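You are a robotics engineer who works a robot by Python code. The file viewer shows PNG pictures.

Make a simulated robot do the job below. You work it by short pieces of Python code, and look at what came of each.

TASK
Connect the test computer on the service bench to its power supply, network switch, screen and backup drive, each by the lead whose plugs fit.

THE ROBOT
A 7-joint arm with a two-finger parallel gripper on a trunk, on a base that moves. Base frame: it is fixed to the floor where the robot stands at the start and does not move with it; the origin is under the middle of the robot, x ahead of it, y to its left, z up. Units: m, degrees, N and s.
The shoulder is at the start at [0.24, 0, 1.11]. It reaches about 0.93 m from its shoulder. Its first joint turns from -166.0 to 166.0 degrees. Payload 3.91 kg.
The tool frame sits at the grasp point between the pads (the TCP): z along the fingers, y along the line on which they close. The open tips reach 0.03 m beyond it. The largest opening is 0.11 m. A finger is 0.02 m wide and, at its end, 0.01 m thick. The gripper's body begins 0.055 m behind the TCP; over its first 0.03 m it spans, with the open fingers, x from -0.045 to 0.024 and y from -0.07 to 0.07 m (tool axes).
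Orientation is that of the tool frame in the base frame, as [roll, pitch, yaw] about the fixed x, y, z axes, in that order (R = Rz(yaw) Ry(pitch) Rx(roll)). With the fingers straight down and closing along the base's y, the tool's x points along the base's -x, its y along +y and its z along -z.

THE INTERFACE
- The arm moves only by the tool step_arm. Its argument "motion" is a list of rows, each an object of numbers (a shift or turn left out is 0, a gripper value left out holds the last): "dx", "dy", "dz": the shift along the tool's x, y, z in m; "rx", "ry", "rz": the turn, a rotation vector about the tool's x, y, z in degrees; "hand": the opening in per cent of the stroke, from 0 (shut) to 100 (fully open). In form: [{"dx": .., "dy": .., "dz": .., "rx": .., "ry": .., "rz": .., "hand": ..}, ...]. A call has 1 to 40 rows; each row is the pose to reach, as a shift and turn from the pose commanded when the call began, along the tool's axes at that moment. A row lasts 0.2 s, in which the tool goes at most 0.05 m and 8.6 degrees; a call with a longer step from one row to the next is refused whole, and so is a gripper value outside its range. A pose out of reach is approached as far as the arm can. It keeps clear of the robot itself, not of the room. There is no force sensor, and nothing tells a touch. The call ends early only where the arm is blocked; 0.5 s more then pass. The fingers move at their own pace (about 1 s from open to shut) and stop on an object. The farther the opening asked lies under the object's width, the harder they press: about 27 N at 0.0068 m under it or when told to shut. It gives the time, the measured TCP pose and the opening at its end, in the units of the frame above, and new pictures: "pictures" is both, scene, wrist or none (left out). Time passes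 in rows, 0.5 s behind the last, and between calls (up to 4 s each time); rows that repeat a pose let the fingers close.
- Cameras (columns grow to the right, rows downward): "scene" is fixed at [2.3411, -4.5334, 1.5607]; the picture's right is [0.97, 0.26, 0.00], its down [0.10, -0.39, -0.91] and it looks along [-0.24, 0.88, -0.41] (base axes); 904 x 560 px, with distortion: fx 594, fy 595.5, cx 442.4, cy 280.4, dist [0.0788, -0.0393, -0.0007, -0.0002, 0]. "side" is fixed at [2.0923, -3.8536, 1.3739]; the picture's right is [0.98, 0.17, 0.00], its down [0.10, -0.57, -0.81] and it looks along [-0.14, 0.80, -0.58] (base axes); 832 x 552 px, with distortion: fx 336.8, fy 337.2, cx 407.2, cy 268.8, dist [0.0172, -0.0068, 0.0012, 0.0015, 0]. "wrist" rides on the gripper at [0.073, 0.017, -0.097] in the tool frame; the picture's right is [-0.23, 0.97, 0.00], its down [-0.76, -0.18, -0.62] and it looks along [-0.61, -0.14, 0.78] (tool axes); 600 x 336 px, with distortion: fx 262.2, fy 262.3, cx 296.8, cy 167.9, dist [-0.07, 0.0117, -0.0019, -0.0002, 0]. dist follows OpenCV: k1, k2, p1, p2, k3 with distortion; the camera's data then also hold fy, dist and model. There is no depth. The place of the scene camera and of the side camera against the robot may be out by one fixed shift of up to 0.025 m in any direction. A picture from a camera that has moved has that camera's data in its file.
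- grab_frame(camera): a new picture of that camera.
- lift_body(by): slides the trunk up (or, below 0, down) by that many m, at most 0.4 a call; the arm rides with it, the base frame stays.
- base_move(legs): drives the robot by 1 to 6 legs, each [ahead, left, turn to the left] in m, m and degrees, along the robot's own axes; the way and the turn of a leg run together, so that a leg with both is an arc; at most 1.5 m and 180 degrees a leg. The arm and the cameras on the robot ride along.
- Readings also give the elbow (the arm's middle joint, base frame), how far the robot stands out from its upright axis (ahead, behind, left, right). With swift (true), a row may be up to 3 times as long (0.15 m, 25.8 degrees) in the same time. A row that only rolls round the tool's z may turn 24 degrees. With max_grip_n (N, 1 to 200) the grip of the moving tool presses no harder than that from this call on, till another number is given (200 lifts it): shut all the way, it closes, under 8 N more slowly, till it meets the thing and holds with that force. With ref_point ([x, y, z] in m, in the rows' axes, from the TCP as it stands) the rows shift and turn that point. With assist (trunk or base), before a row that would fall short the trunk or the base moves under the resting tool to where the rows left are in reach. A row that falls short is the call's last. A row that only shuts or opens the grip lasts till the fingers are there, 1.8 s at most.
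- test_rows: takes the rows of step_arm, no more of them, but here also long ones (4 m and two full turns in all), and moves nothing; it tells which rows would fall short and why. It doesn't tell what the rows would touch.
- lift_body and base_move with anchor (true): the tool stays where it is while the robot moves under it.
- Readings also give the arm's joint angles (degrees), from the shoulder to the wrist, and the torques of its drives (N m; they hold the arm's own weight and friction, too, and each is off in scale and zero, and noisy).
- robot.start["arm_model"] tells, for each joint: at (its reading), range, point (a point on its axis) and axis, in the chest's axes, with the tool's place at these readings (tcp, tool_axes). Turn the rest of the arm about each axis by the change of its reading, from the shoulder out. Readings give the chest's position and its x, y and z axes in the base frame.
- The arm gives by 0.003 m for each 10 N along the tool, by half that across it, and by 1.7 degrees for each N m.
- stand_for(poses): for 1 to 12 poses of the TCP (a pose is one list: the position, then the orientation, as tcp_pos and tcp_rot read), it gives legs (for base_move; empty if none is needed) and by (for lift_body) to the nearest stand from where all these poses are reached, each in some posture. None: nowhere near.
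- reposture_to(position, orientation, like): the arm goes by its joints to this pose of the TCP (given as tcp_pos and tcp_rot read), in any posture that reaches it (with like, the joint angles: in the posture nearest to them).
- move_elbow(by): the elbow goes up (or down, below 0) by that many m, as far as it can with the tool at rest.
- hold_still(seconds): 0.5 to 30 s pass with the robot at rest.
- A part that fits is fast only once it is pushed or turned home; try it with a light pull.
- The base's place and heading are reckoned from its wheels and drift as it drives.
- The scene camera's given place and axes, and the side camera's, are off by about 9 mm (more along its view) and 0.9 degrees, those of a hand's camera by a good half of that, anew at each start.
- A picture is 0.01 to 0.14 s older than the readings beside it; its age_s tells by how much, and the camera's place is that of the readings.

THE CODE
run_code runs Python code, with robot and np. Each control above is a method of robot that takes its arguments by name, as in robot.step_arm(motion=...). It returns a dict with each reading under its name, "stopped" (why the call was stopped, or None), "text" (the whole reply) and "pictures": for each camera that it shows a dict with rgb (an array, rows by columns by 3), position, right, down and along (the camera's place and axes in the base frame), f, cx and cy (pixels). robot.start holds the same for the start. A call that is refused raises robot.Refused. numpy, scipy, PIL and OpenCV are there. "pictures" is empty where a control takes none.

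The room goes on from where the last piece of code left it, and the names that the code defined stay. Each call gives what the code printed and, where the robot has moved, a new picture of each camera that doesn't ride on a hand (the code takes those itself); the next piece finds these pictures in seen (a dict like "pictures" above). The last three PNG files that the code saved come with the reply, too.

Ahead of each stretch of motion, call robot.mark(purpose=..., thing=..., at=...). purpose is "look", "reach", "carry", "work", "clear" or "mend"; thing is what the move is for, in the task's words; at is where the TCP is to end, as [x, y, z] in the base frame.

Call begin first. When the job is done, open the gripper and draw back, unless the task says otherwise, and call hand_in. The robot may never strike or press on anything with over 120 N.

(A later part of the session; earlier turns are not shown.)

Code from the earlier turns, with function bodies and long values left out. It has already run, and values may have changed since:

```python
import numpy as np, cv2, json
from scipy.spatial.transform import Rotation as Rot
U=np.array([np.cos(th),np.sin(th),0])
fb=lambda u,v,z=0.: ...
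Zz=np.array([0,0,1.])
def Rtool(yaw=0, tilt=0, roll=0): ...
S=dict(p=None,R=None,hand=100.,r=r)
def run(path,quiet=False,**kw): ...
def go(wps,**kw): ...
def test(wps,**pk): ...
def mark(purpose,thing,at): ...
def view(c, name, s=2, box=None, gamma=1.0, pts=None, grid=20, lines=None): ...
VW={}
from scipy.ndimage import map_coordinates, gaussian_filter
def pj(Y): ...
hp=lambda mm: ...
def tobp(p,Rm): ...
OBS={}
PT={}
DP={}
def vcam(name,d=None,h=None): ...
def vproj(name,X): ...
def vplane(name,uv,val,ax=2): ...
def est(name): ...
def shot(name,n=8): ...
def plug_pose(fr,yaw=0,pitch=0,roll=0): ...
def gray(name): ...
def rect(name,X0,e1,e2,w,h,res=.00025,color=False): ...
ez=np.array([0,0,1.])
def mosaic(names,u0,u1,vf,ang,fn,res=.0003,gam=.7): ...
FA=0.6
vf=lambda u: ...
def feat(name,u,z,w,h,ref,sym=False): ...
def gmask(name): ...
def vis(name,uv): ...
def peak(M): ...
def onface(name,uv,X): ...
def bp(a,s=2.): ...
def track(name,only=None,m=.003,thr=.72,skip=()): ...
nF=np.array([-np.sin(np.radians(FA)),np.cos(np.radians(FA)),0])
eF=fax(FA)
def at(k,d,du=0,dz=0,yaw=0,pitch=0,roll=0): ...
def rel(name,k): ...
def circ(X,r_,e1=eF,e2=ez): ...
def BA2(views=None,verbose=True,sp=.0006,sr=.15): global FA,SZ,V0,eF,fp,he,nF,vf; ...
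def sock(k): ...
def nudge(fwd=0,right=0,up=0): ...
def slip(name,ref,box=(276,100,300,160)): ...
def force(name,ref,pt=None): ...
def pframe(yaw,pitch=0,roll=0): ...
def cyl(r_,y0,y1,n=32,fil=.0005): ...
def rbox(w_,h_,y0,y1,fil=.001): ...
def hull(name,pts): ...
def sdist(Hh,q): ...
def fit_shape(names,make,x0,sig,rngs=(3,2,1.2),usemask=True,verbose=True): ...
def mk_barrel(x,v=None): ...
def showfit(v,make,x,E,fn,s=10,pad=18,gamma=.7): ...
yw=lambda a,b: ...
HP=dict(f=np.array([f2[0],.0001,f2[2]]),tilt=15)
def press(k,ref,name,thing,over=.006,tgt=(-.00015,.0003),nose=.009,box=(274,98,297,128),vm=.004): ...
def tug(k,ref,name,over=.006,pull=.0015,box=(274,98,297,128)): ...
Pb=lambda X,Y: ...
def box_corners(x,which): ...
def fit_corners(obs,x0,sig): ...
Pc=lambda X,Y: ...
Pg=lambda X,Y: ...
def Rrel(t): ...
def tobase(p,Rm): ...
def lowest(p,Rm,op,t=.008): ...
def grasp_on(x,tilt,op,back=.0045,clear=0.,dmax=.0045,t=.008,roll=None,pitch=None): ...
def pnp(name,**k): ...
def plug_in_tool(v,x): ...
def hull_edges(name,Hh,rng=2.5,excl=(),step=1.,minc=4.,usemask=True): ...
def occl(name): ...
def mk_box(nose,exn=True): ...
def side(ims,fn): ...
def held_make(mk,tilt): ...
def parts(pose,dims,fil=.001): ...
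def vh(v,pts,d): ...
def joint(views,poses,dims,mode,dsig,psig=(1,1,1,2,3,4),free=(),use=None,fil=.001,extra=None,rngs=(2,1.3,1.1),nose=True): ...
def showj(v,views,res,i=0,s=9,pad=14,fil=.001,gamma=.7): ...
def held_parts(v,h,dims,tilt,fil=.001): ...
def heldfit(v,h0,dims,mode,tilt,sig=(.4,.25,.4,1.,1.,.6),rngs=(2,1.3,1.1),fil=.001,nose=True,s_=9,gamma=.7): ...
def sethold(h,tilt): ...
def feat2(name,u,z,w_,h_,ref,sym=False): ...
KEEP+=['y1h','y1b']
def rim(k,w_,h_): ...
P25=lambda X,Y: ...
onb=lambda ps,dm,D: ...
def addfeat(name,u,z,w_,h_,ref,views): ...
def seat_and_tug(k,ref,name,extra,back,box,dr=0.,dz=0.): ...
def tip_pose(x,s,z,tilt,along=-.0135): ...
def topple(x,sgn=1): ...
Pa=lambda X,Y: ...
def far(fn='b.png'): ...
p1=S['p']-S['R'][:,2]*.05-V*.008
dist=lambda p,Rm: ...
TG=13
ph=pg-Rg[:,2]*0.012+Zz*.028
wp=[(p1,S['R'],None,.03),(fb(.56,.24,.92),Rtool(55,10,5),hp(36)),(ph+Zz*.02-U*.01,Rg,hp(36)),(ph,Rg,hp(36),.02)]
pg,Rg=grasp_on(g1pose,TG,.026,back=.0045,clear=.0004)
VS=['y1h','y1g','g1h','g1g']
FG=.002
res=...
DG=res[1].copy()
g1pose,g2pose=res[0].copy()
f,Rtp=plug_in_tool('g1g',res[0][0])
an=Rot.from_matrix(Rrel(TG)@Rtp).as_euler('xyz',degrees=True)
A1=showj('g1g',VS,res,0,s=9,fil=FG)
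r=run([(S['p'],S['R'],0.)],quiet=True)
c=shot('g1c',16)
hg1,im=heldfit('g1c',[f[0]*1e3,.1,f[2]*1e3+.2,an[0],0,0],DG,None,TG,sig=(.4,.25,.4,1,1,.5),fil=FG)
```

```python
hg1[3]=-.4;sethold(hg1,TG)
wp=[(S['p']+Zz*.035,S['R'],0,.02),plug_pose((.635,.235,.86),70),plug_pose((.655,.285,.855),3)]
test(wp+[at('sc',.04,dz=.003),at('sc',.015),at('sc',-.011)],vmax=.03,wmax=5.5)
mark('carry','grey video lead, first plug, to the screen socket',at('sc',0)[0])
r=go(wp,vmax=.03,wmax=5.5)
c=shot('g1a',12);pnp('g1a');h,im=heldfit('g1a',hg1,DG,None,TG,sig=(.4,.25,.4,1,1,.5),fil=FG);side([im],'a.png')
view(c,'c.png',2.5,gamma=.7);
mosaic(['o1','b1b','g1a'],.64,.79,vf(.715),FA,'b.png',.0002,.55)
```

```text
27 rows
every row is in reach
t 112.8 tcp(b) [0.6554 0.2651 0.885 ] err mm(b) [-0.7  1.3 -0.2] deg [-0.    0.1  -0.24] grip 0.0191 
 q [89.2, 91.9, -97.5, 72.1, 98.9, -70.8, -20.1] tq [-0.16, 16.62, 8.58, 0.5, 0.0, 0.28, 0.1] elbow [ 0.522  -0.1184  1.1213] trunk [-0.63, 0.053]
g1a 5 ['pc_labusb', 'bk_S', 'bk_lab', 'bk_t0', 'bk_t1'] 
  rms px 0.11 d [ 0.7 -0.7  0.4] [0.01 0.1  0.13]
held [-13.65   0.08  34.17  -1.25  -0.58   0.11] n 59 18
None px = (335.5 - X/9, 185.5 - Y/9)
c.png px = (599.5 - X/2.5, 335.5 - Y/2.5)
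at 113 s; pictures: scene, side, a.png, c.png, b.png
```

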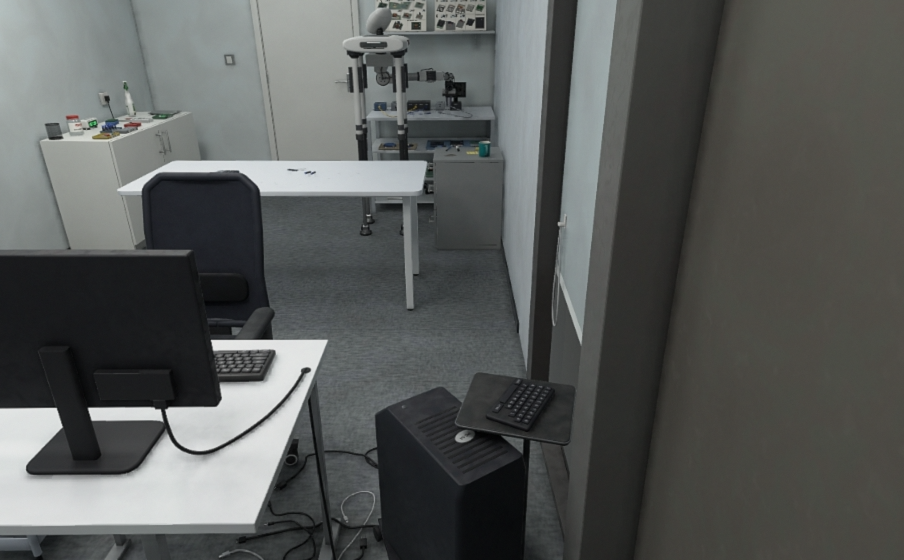

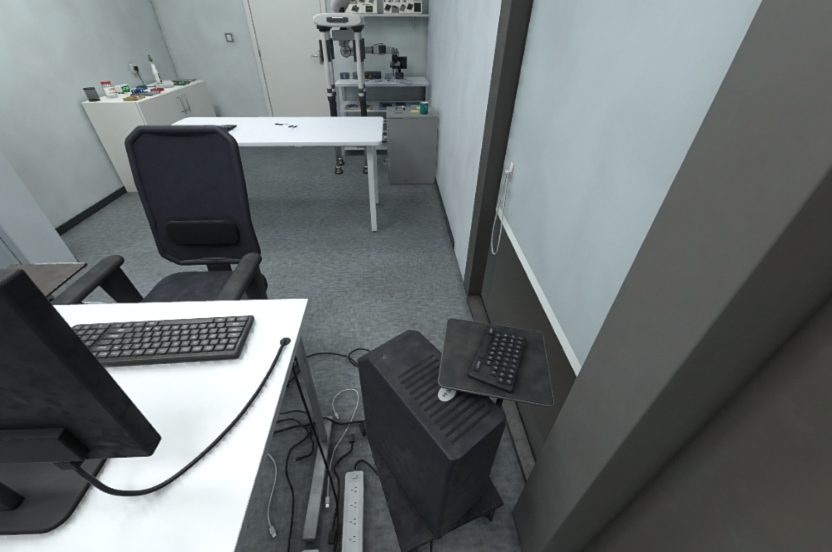

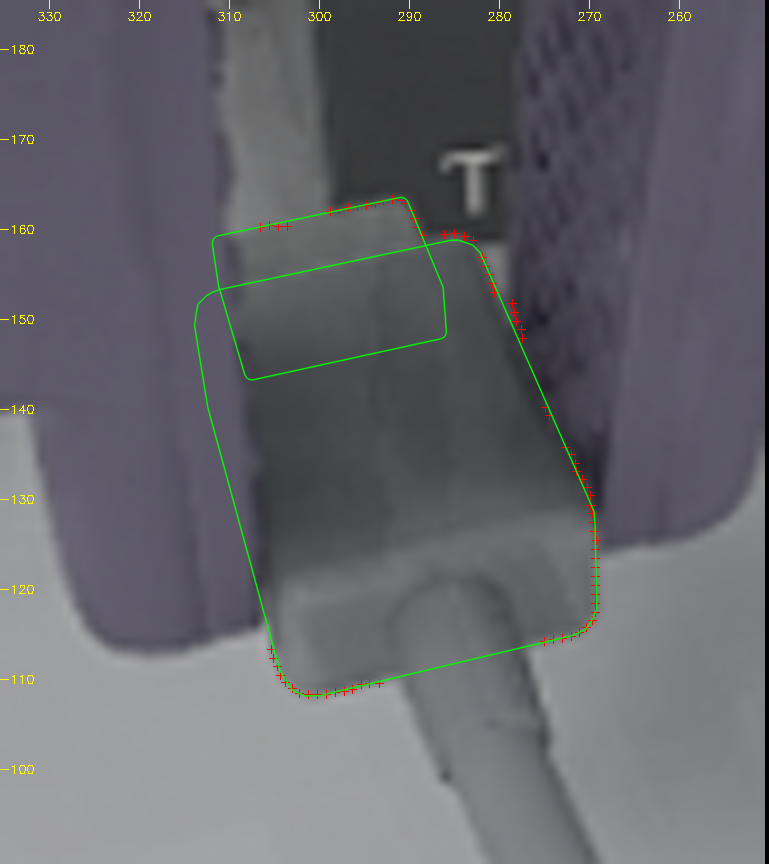

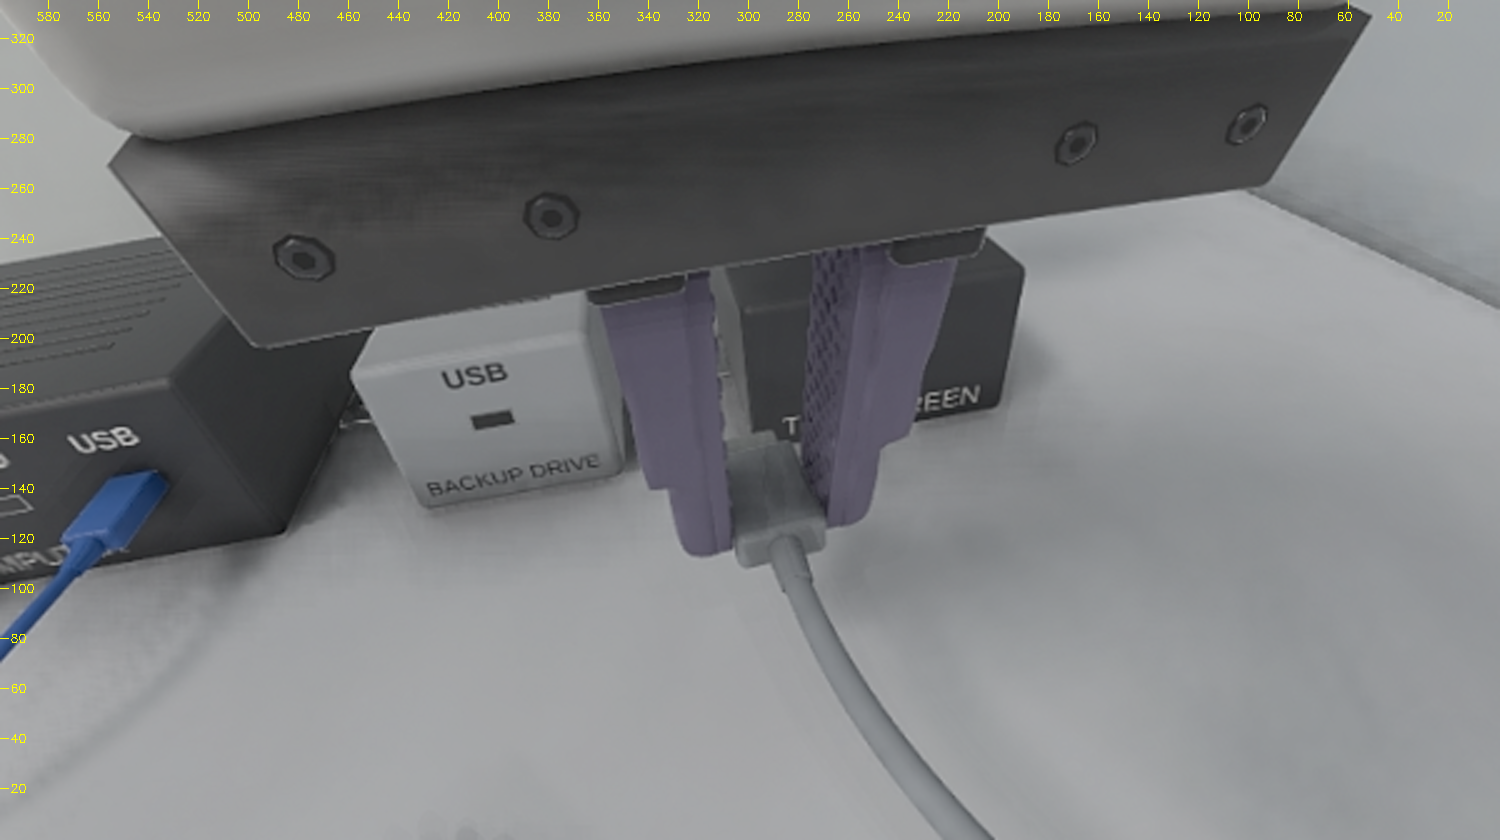

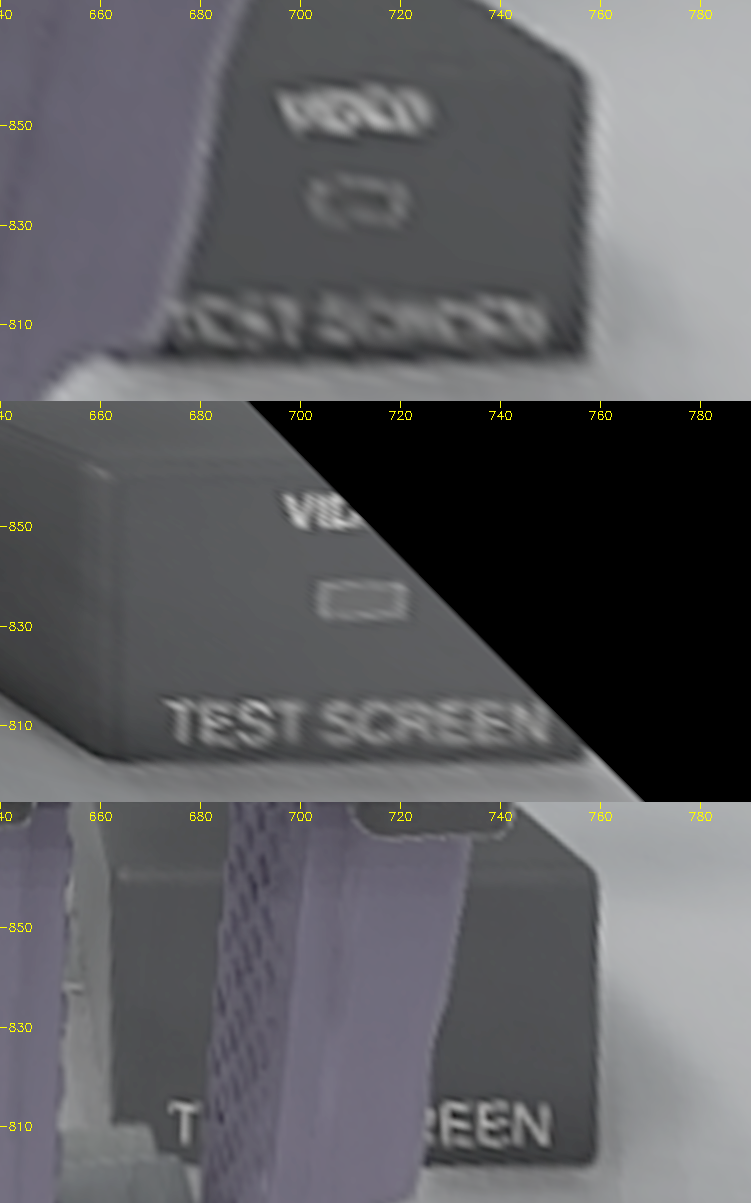

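```python
feat('sc_S',712.2,835.3,22,12,None,True);feat('sc_t3',739.5,810.3,23,10,'g1a');feat('sc_t0',681,810.3,17,10,'b1b');feat('sc_t1',696,810.3,16,10,'b1b')
for v in('o1','b1b','b1m','g1a'): print(v,track(v,only='sc_',thr=.65))
VW['b1m']['skip']=('pc_t1','pc_t0','pc_Slan')
for k in VW['b1m']['skip']: OBS[k].pop('b1m',None)
KEEP+=['b1b','b1m','g1a']
BA2()
sethold((hg1+h)/2*[1,1,1,1,0,0],TG)
r=go([at('sc',.04,du=-.01,dz=.004),(*at('sc',.016,du=-.0001,dz=.0005),0,.012)],vmax=.025)
c=shot('g1b',16);pnp('g1b');e=rel('g1b','sc')
h,im=heldfit('g1b',HP['h'],DG,None,TG,sig=(.4,.25,.4,1,1,.5),fil=FG)
side([im,view(c,None,9,(255,125,335,205),gamma=.5,grid=10,lines=[vproj('g1b',rim('sc',.0162,.0068))])],'a.png')
view(c,'c.png',2.5,gamma=.7);
```

```text
o1 ['sc_S']
b1b ['sc_t0', 'sc_t1']
b1m ['sc_t0', 'sc_t1']
g1a ['sc_t3']
he mm [1.4  2.12 0.5 ] deg [-0.63 -0.02  0.6 ] fp [ 9.58 30.23  0.92] V0 342.4 FA 0.68 SZ 835.36 off [ 0.04 -0.1   0.06  0.05 -0.05] cost 30.9
  o1 23 rms 0.18 worst sw_vBL 0.53 d mm [-0.2  0.3 -0.1] deg [ 0.    0.04 -0.06]
  k1h 18 rms 0.13 worst sw_vFR 0.30 d mm [ 0.3 -0.5 -0.2] deg [-0.04 -0.05  0.09]
  k1g 13 rms 0.10 worst sw_vBL 0.20 d mm [-0.   0.  -0.1] deg [ 0.03 -0.    0.01]
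  k1a 33 rms 0.23 worst sw_vFR 1.11 d mm [ 0.  -0.1 -0.1] deg [ 0.02  0.04 -0.03]
  k1b 14 rms 0.05 worst pc_t3 0.08 d mm [ 0.1 -0.1 -0.3] deg [-0.02 -0.08 -0.04]
  k1m 15 rms 0.05 worst ps_S 0.10 d mm [-0.5  0.3  0.5] deg [-0.02 -0.05 -0.02]
  k2h 8 rms 0.02 worst sw_t3 0.04 d mm [-0.1 -0.3  0.1] deg [-0.02  0.01  0.04]
  k2b 17 rms 0.04 worst pc_labvid1 0.08 d mm [-0.3  0.3  0.1] deg [ 0.02 -0.06  0.03]
  y1h 4 rms 0.05 worst bk_t1 0.08 d mm [-0.2 -0.2  0. ] deg [-0.   -0.01  0.06]
  y1b 9 rms 0.04 worst bk_t0 0.07 d mm [ 1.4 -0.  -0.1] deg [ 0.05  0.1  -0.06]
  b1b 12 rms 0.05 worst bk_t0 0.11 d mm [-0.1 -0.3  0.2] deg [ 0.   -0.   -0.07]
  b1m 12 rms 0.05 worst sc_t0 0.08 d mm [-0.2  1.  -0.2] deg [ 0.01  0.03 -0.02]
  g1a 6 rms 0.06 worst bk_t1 0.10 d mm [ 0.2 -0.3  0.1] deg [-0.01  0.05  0.04]
{'sw_S': [57.0, 342.4, 835.4], 'ps_S': [196.9, 343.8, 835.4], 'pc_Sdc': [323.1, 345.6, 835.4], 'pc_Slan': [369.0, 346.1, 835.3], 'pc_Svid': [414.9, 346.5, 835.4], 'pc_Susb': [461.0, 347.2, 835.3], 'bk_S': [576.9, 348.5, 835.4], 'sc_S': [711.5, 350.1, 835.3]}
t 114.7 tcp(b) [0.7127 0.3126 0.8658] err mm(b) [ 0.8 -0.2 -0. ] deg [ 0.18 -0.09  0.03] grip 0.0191 
 q [74.4, 88.5, -96.4, 42.7, 101.3, -72.6, -32.8] tq [0.82, 18.79, 6.04, 0.27, 0.05, 0.28, 0.11] elbow [ 0.5011 -0.0292  1.0981] trunk [-0.63, 0.053]
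g1b 4 ['bk_S', 'bk_lab', 'bk_t0', 'bk_t1'] 
  rms px 0.08 d [ 0.1 -0.2 -0.1] [-0.03 -0.02  0.01]
plug vs sc right 0.52 short 16.86 up 0.12 +- [0.44 0.56 0.49] | cmd -0.10 16.00 0.50 | pitch,roll,yaw [ 0.07 -0.08 -0.  ]
held [-13.72   0.02  33.74   1.08  -0.34   0.2 ] n 45 19
None px = (335.5 - X/9, 185.5 - Y/9)
None px = (334.5 - X/9, 204.5 - Y/9)
c.png px = (599.5 - X/2.5, 335.5 - Y/2.5)
at 115 s; pictures: scene, side, a.png, c.png
```

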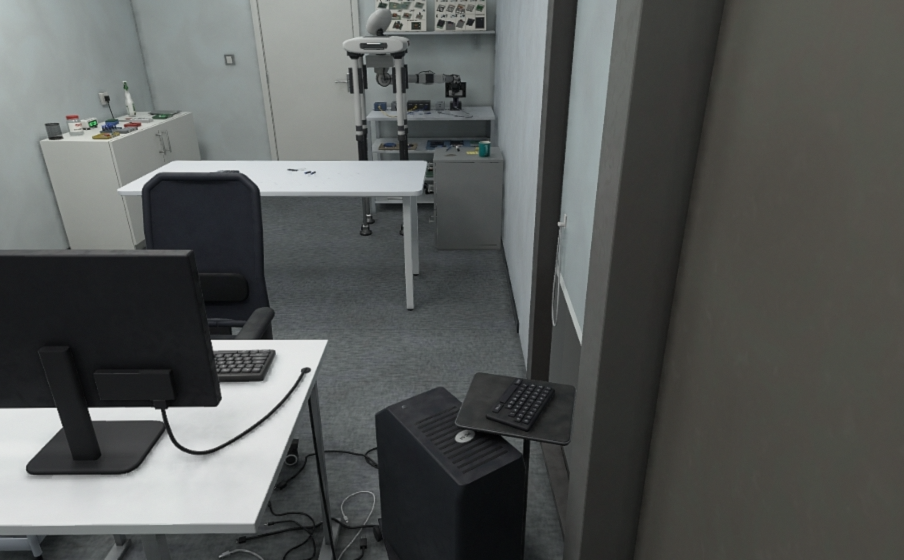

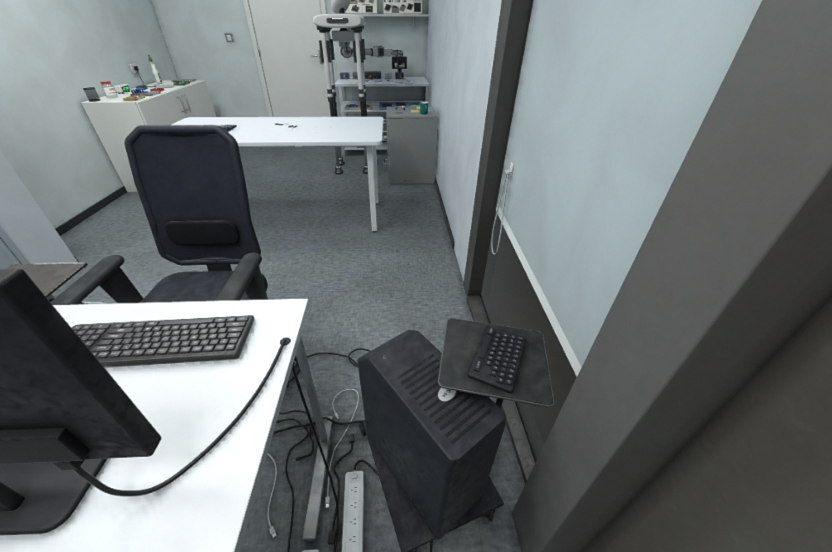

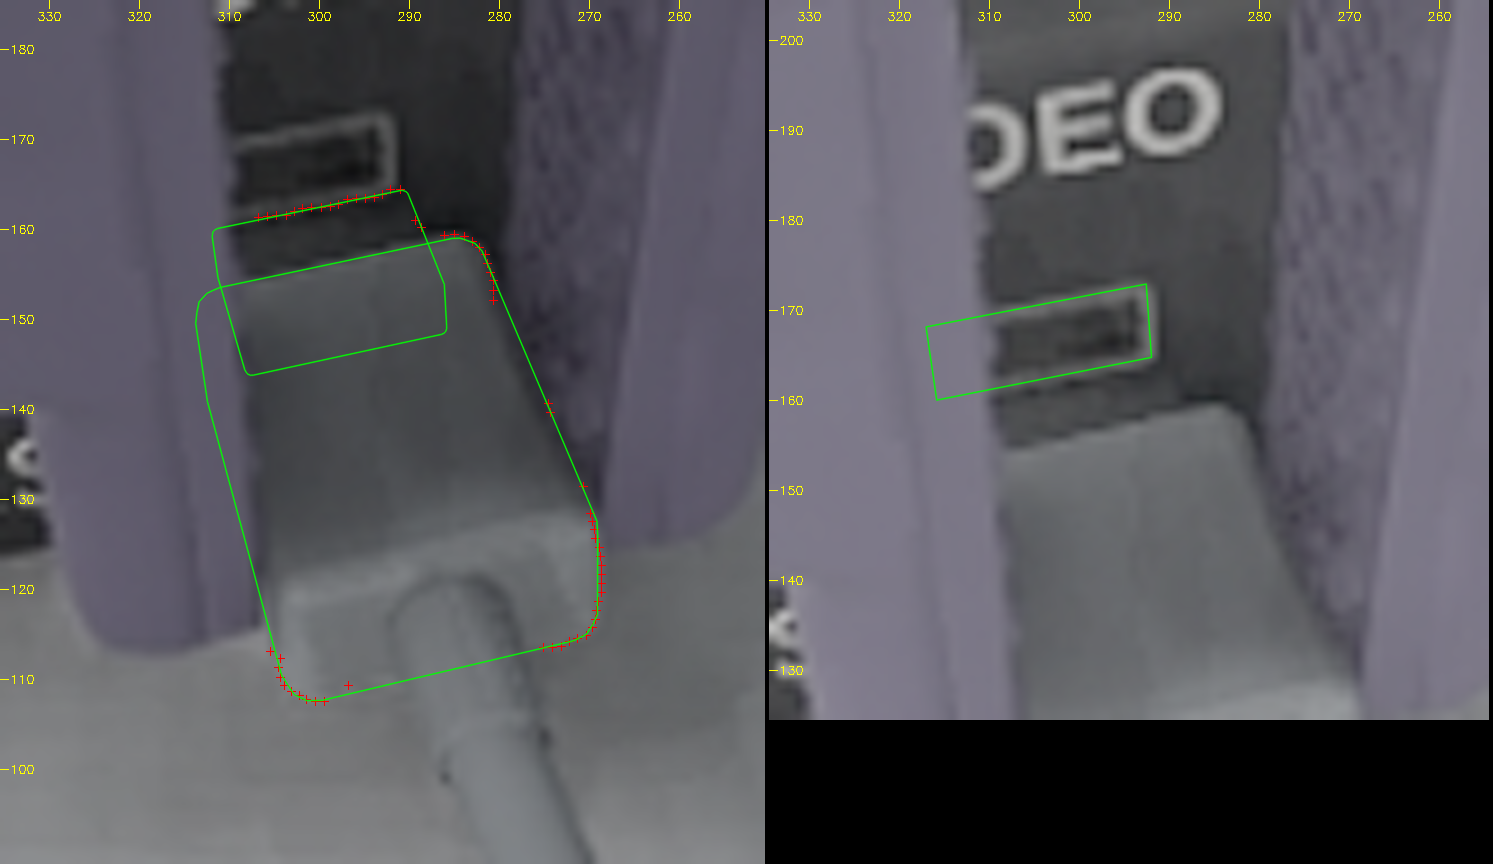

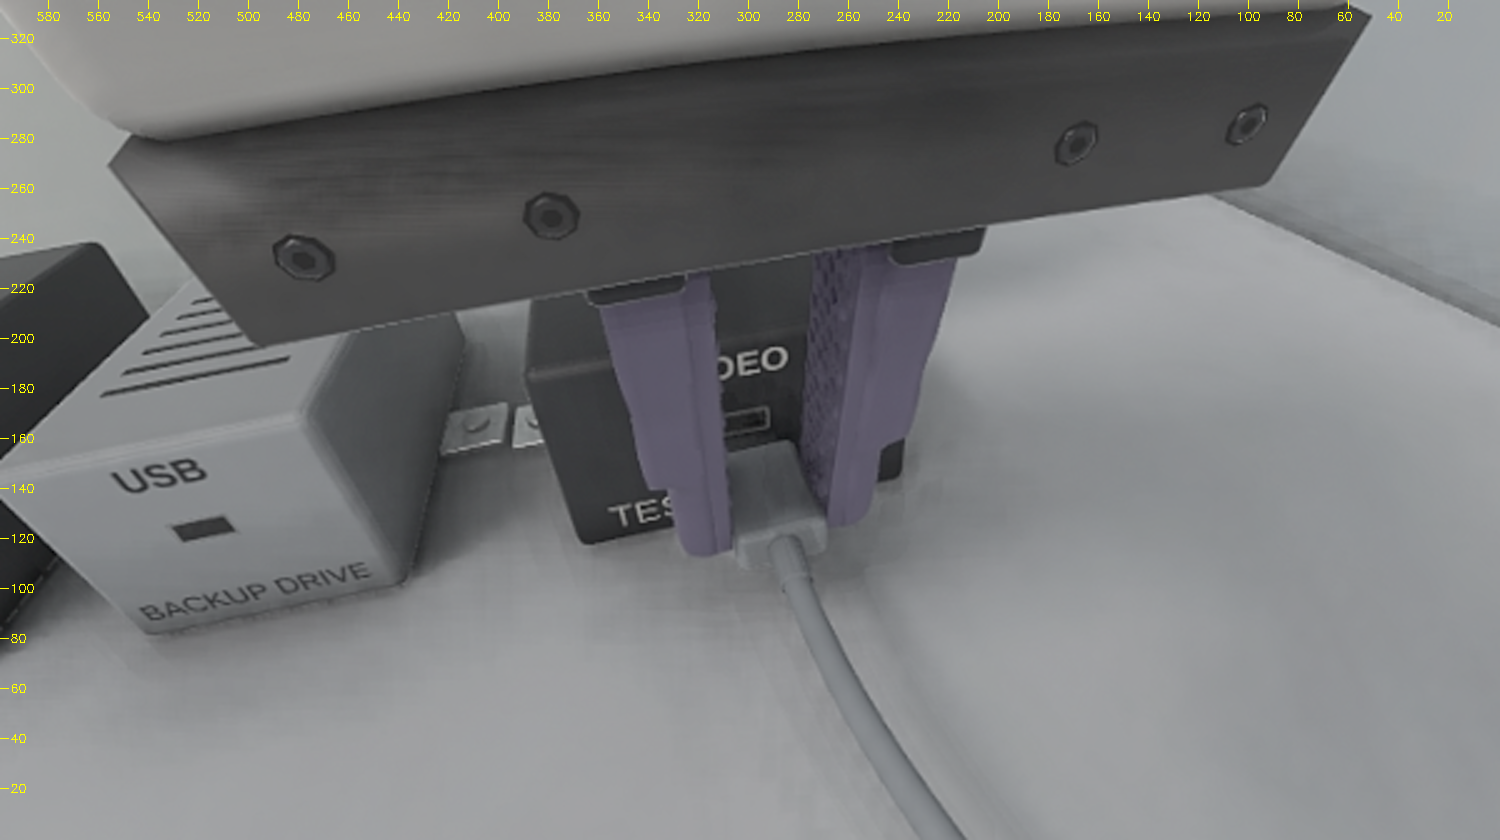

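```python
def ridge(v,X,side_,d,span):
    """offset (m) of the bright rim line from X; side_: t,b,l,r; span: range along the line"""
    res_=.0001
    if side_ in'tb':
        sg_=1 if side_=='t' else -1;I,_=rect(v,X+ez*sg_*d+eF*np.mean(span),eF,ez,span[1]-span[0],.004,res_);p_=I.mean(1);return sg_*d+.002-np.argmax(gaussian_filter(p_,2))*res_
    sg_=1 if side_=='r' else -1;I,_=rect(v,X+eF*sg_*d,eF,ez,.004,.003,res_);p_=I.mean(0);return sg_*d-.002+np.argmax(gaussian_filter(p_,2))*res_
for v in('b1m','b1b','k1m'): print(v,[round(ridge(v,sock('vid'),s_,d,(-.005,.005))*1e3,2) for s_,d in(('t',.0034),('b',.0034),('l',.008),('r',.008))])
def rimrep(v,k): 
    o=[ridge(v,sock(k),s_,d,(0,.006))*1e3 for s_,d in(('t',.0034),('b',.0034),('r',.008))];print(v,np.round(o,2));return o
rimrep('g1b','sc')
feat('sc_te',679.5,810.3,13,9,'g1b');feat('sc_eo',720.5,852.7,13,10,'g1b')
for v in('b1b','b1m','o1','g1b'): print(v,track(v,only=('sc_te','sc_eo'),thr=.65))
KEEP+=['g1b'];BA2(verbose=False);pnp('g1b');rel('g1b','sc');rimrep('g1b','sc');print(PT['sc_S'],PT['sc_te'],PT['sc_eo'])
```

```text
b1m [np.float64(3.1), np.float64(-3.2), np.float64(-8.0), np.float64(7.9)]
b1b [np.float64(3.1), np.float64(-3.2), np.float64(-8.0), np.float64(8.0)]
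k1m [np.float64(3.2), np.float64(-3.1), np.float64(-7.9), np.float64(7.9)]
g1b [ 3.1 -3.3  8.1]
b1b ['sc_te']
b1m ['sc_te']
o1 []
g1b ['sc_te', 'sc_eo']
g1b 5 ['bk_S', 'bk_lab', 'bk_t0', 'bk_t1', 'sc_te'] 
  rms px 0.07 d [ 0.1 -0.1 -0.1] [-0.03 -0.01  0.01]
plug vs sc right 0.40 short 16.98 up 0.11 +- [0.15 0.32 0.31] | cmd -0.18 16.17 0.48 | pitch,roll,yaw [ 0.07 -0.08 -0.02]
g1b [ 3.  -3.4  8. ]
[0.7116 0.3503 0.8354] [0.6794 0.35   0.8102] [0.7205 0.3504 0.8527]
at 115 s; pictures: none, as the robot has not moved
```

```python
BOXG=(268,98,304,132)
e=press('sc','g1b','g1i','grey video lead, first plug, into the screen socket',over=-.002,tgt=(0,.00035),nose=.0095,box=BOXG,vm=.0035)
print(S['r']['joint angles'])
view(VW['g1i'],'a.png',8,(250,100,340,195),gamma=.55,grid=10);
```

```text
plug vs sc right 0.40 short 16.98 up 0.11 +- [0.15 0.32 0.31] | cmd -0.18 16.17 0.48 | pitch,roll,yaw [ 0.07 -0.08 -0.02]
plug vs sc right 0.36 short 6.35 up 0.39 +- [0.66 0.91 0.71] | cmd -0.57 1.19 0.71 | pitch,roll,yaw [-0.59  0.11  0.03]
plug shift in picture px [0.   0.36 0.98]
push N: right 3.0 fwd 9.6 up -1.6 resid [-1.52  0.07  0.1  -0.74 -0.06 -0.04 -0.13]
[70.7, 88.2, -95.8, 36.8, 101.2, -74.2, -34.8]
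a.png px = (339.5 - X/8, 194.5 - Y/8)
at 116 s; pictures: scene, side, a.png
```

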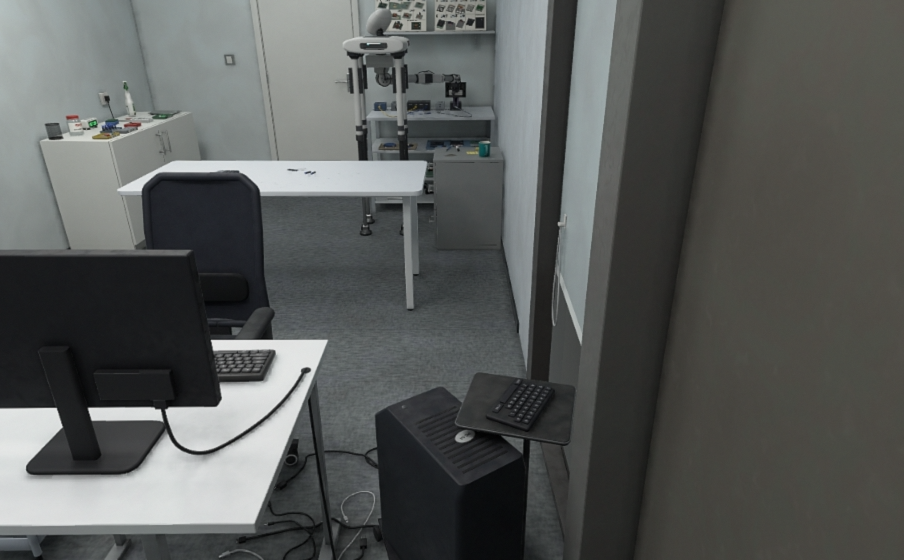

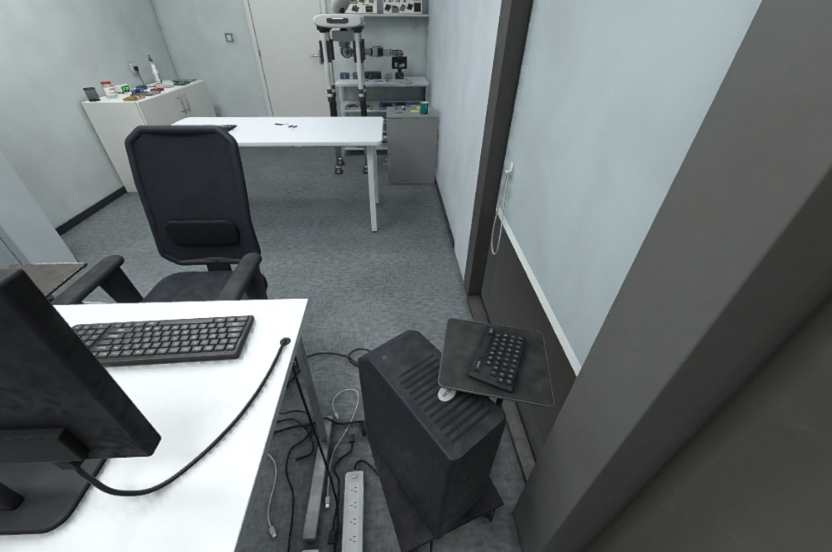

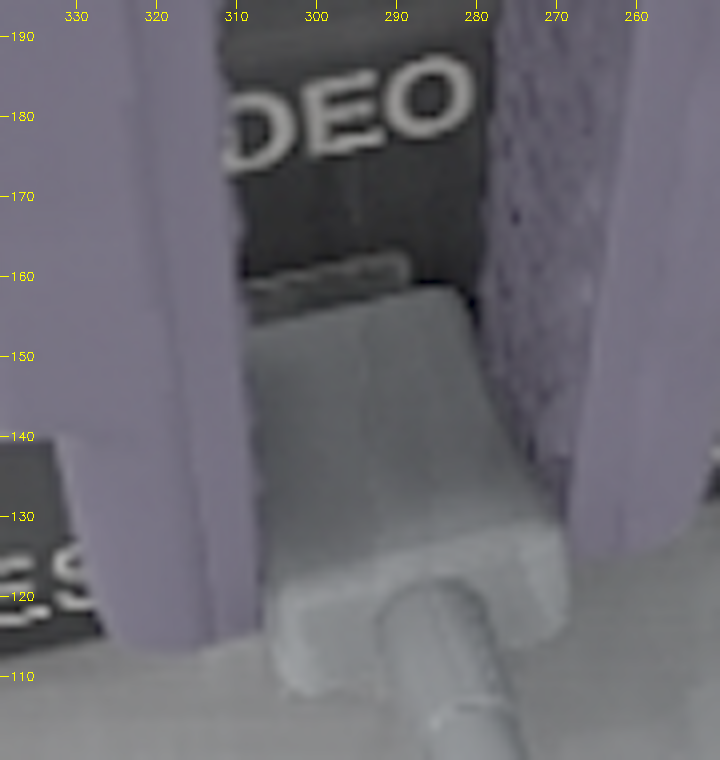

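```python
import inspect
print([k for k in VW.keys()][-15:])
ims=[]
for n in [k for k in VW.keys()][-4:]:
    ims.append(view(VW[n],'tmp.png',6,(245,65,325,150)))
side(ims,'cmp.png')
```

```text
['y2i', 'y2m', 'b1h', 'b1t', 'b1g', 'b1c', 'b1b', 'b1i', 'b1m', 'g1h', 'g1g', 'g1c', 'g1a', 'g1b', 'g1i']
tmp.png px = (324.5 - X/6, 149.5 - Y/6)
tmp.png px = (324.5 - X/6, 149.5 - Y/6)
tmp.png px = (324.5 - X/6, 149.5 - Y/6)
tmp.png px = (324.5 - X/6, 149.5 - Y/6)
at 116 s; pictures: tmp.png, cmp.png
```

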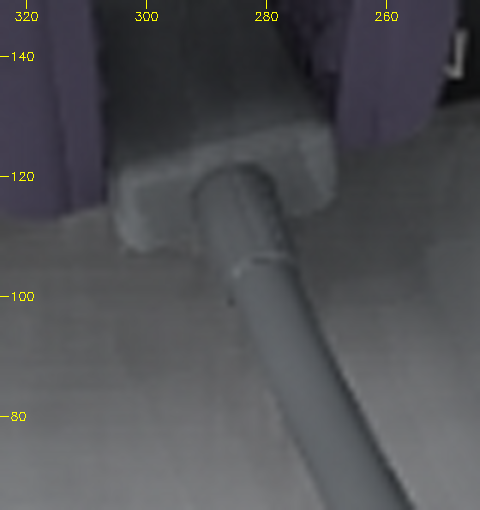

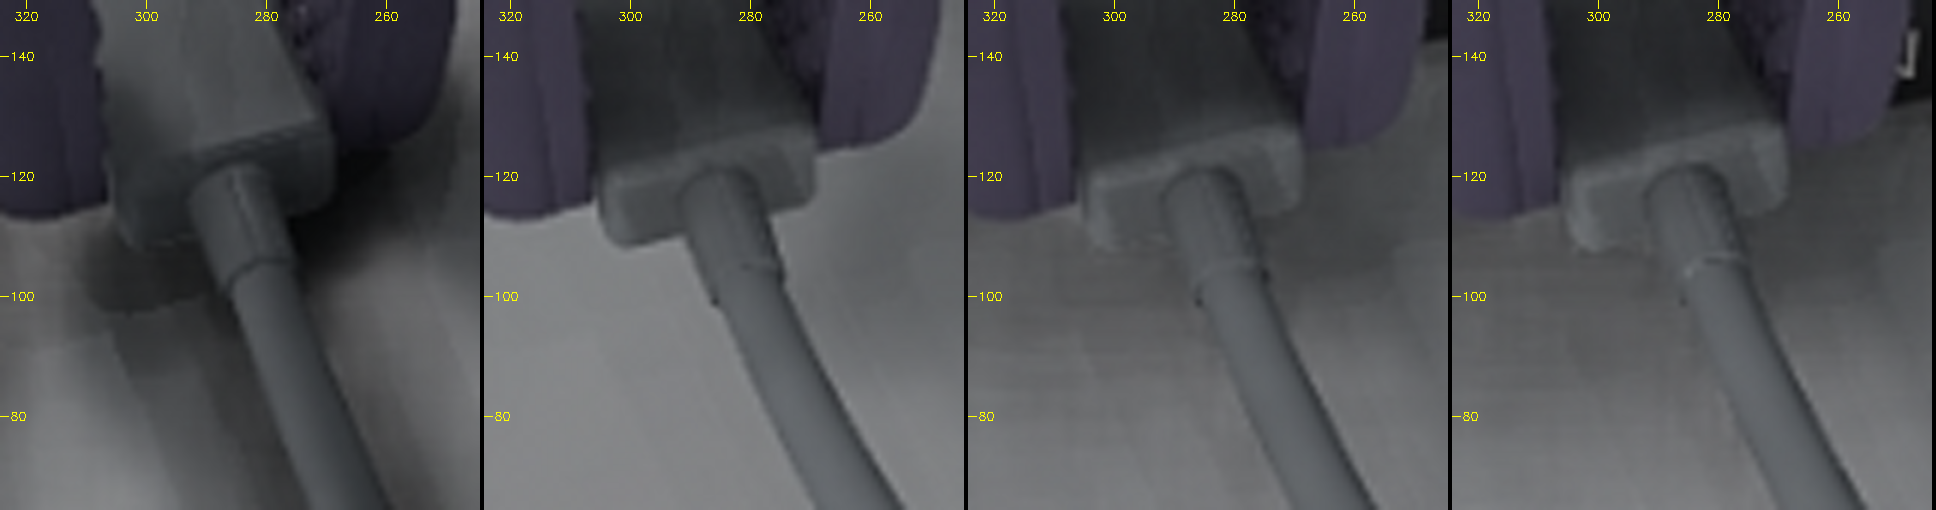

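```python
ims=[]
for n in ['g1a','g1b','g1i']:
    c=VW[n]
    ims.append(view(c,None,7,(255,130,345,215),gamma=.6))
side(ims,'cmp.png')
view(VW['g1i'],'full.png',2,gamma=.7)
print(HP)
for n in ['g1b','g1i']: rel(n,'sc')
```

```text
None px = (344.5 - X/7, 214.5 - Y/7)
None px = (344.5 - X/7, 214.5 - Y/7)
None px = (344.5 - X/7, 214.5 - Y/7)
full.png px = (599.5 - X/2, 335.5 - Y/2)
{'f': array([-0.0136,  0.    ,  0.0343]), 'tilt': np.float64(13.823348614386163), 'h': array([-13.6394,   0.0329,  34.2552,  -0.8233,  -0.    ,   0.    ]), 't0': 13}
plug vs sc right 0.40 short 16.98 up 0.11 +- [0.15 0.32 0.31] | cmd -0.18 16.17 0.48 | pitch,roll,yaw [ 0.07 -0.08 -0.02]
plug vs sc right 0.36 short 6.35 up 0.39 +- [0.66 0.91 0.71] | cmd -0.57 1.19 0.71 | pitch,roll,yaw [-0.59  0.11  0.03]
at 116 s; pictures: cmp.png, full.png
```

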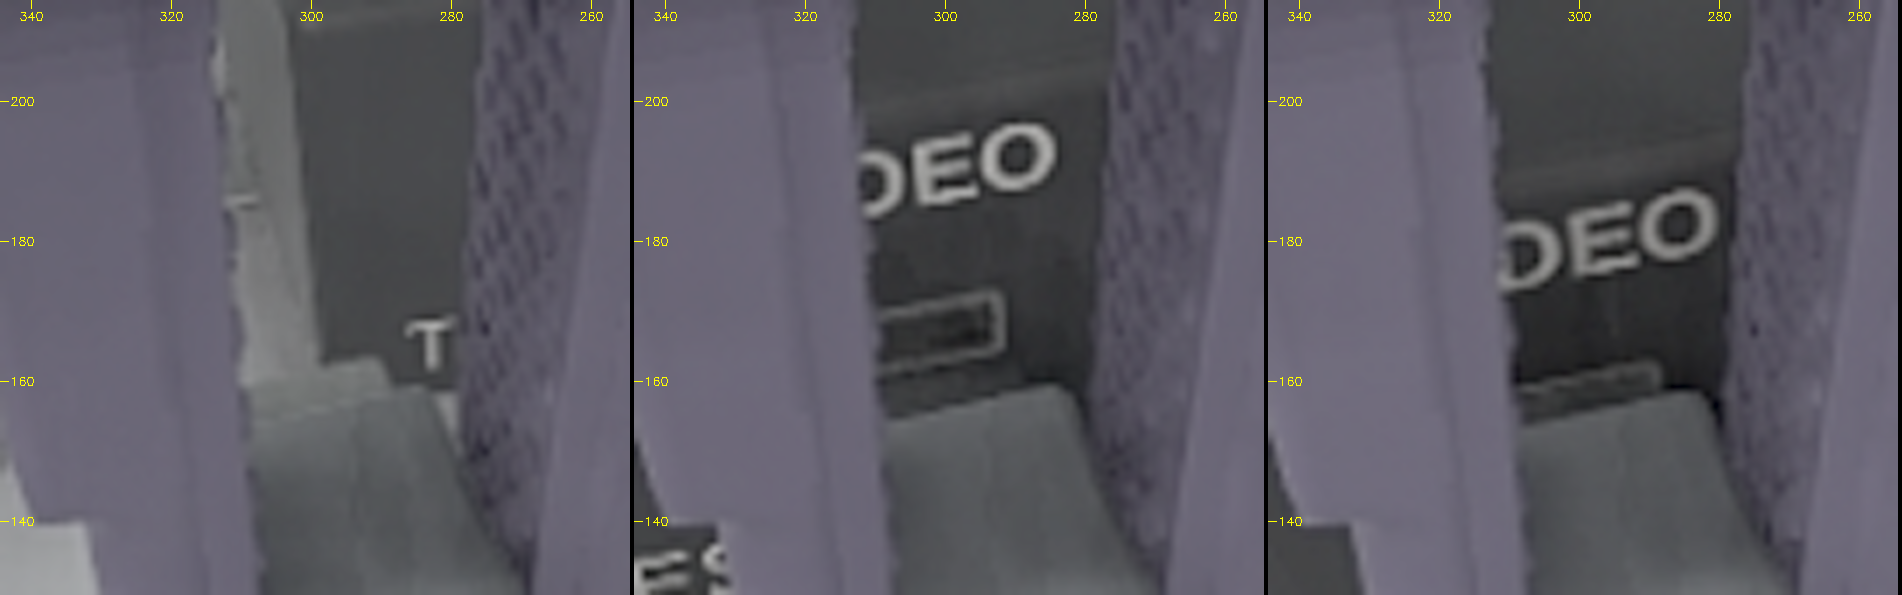

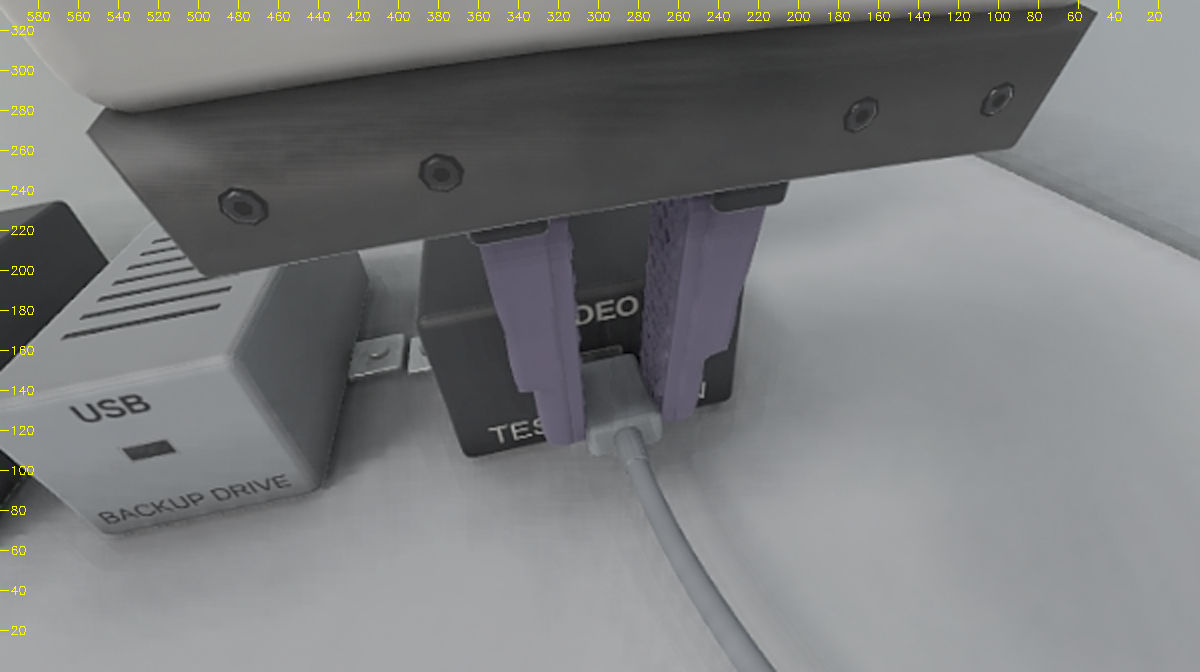

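```python
t,Rc=vcam('g1b')
ims=[]
cb=VW['g1b'];ci=VW['g1i']
R_=rim('sc',.016,.0068)
ims.append(view(cb,None,12,(275,148,315,198),gamma=.6,lines=[vproj('g1b',R_)]))
for adv in [7.5,9,10.6]:
    P=pj((R_-(t+nF*adv*1e-3))@Rc.T)
    ims.append(view(ci,None,12,(275,148,315,198),gamma=.6,lines=[P]))
side(ims,'cmp.png')
# measured tcp
for n in ['g1b','g1i']:
    c=VW[n];print(n,c['fz'][0]*1e3, tobp(*c['cmd'])[0]*1e3)
# shift of the text EO
a=gray('g1b')[184:199,283:305]
for n in ['g1i']:
    b=gray(n)[165:200,272:308]
    A=cv2.resize(a,None,fx=4,fy=4,interpolation=cv2.INTER_CUBIC);B=cv2.resize(b,None,fx=4,fy=4,interpolation=cv2.INTER_CUBIC)
    m=cv2.matchTemplate(B,A,cv2.TM_CCOEFF_NORMED);y,x=np.unravel_index(m.argmax(),m.shape);print('EO shift',272+x/4-283,165+y/4-184,m.max())
X=vplane('g1b',(294,191.5),0.85)
# point on face
d=np.linalg.solve(Rc,np.r_[(294-296.8)/262.2,(191.5-167.9)/262.3,1]);s=((sock('sc')-t)@nF)/(d@nF);X=t+s*d;print(X)
p0=pj((X[None]-t)@Rc.T)[0]
for adv in [7,8,9,10,11]:
    print(adv,(pj((X[None]-(t+nF*adv*1e-3))@Rc.T)[0]-p0).round(2))
```

```text
None px = (314.5 - X/12, 197.5 - Y/12)
None px = (314.5 - X/12, 197.5 - Y/12)
None px = (314.5 - X/12, 197.5 - Y/12)
None px = (314.5 - X/12, 197.5 - Y/12)
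g1b [712.3456 311.9875 865.5434] [711.8713 312.7212 865.847 ]
g1i [712.0583 324.0511 866.0072] [711.292 327.698 866.085]
EO shift -3.75 -9.75 0.9575302
[0.7195 0.3504 0.853 ]
7 [-2.75 -6.07]
8 [-3.16 -6.97]
9 [-3.57 -7.89]
10 [-3.99 -8.81]
11 [-4.41 -9.74]
at 116 s; pictures: cmp.png
```

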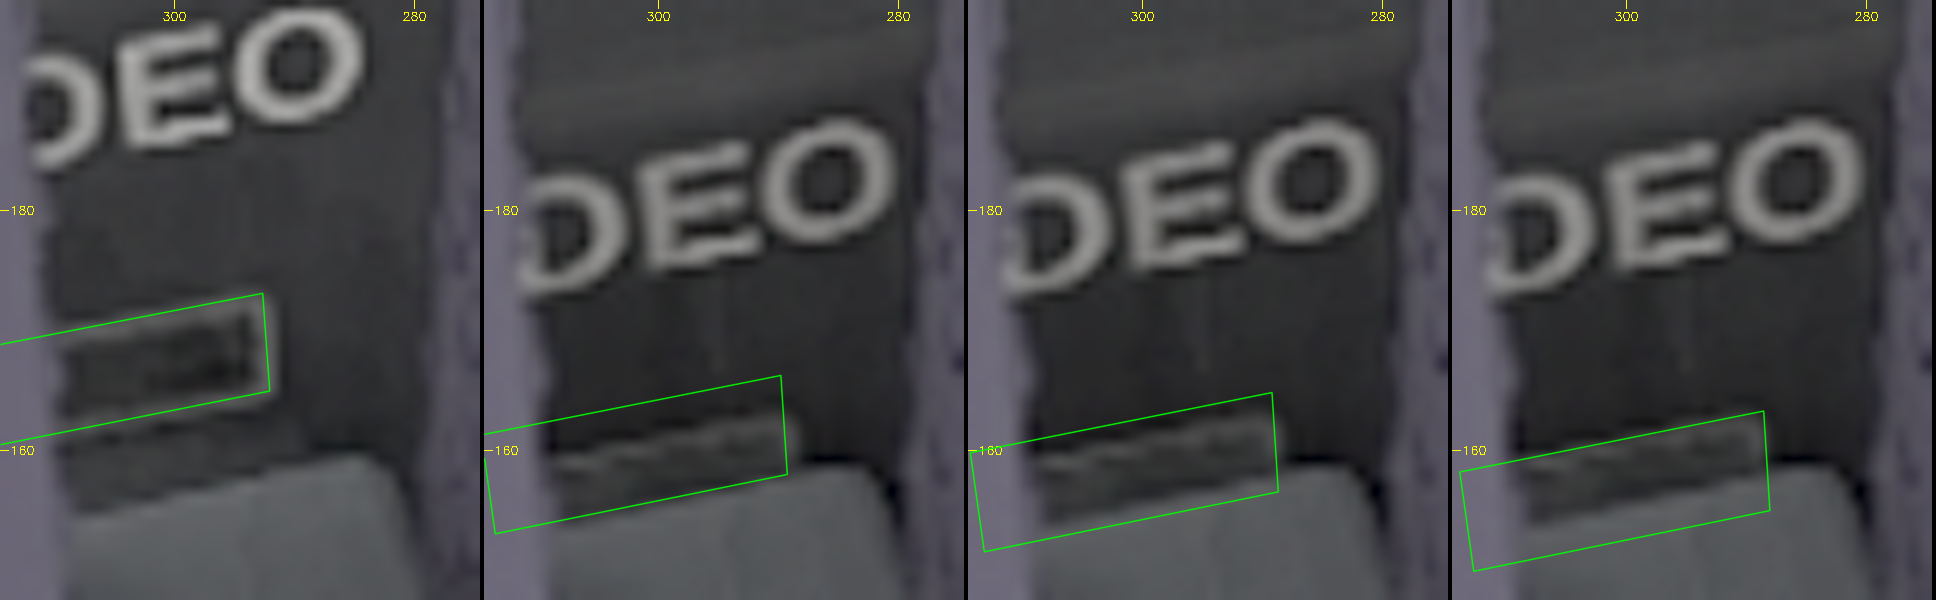

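```python
BOXG=(268,98,304,132)
mark('work','grey video lead into the screen',at('sc',0)[0])
r=go([nudge(.0085,-.0000,.0000)],vmax=.0035,quiet=True)
c=shot('g1j');c['held']=True
pnp('g1j',sp=.0015,sr=.3,verbose=False);e=rel('g1j','sc');slip('g1j','g1b',BOXG);force('g1j','g1b')
ims=[view(VW[n],None,9,(262,110,322,198),gamma=.6) for n in ['g1b','g1i','g1j']]
side(ims,'cmp.png');print(r['stopped'],r.get('opening'))
```

```text
plug vs sc right 0.24 short 0.36 up 0.37 +- [0.17 0.42 0.46] | cmd -0.57 -7.31 0.71 | pitch,roll,yaw [-0.87  0.29 -0.09]
plug shift in picture px [0.26 0.39 0.94]
push N: right 6.8 fwd 19.2 up -4.9 resid [-1.48  0.71 -0.59 -0.24 -0.08 -0.02 -0.07]
None px = (321.5 - X/9, 197.5 - Y/9)
None px = (321.5 - X/9, 197.5 - Y/9)
None px = (321.5 - X/9, 197.5 - Y/9)
None None
at 117 s; pictures: scene, side, cmp.png
```

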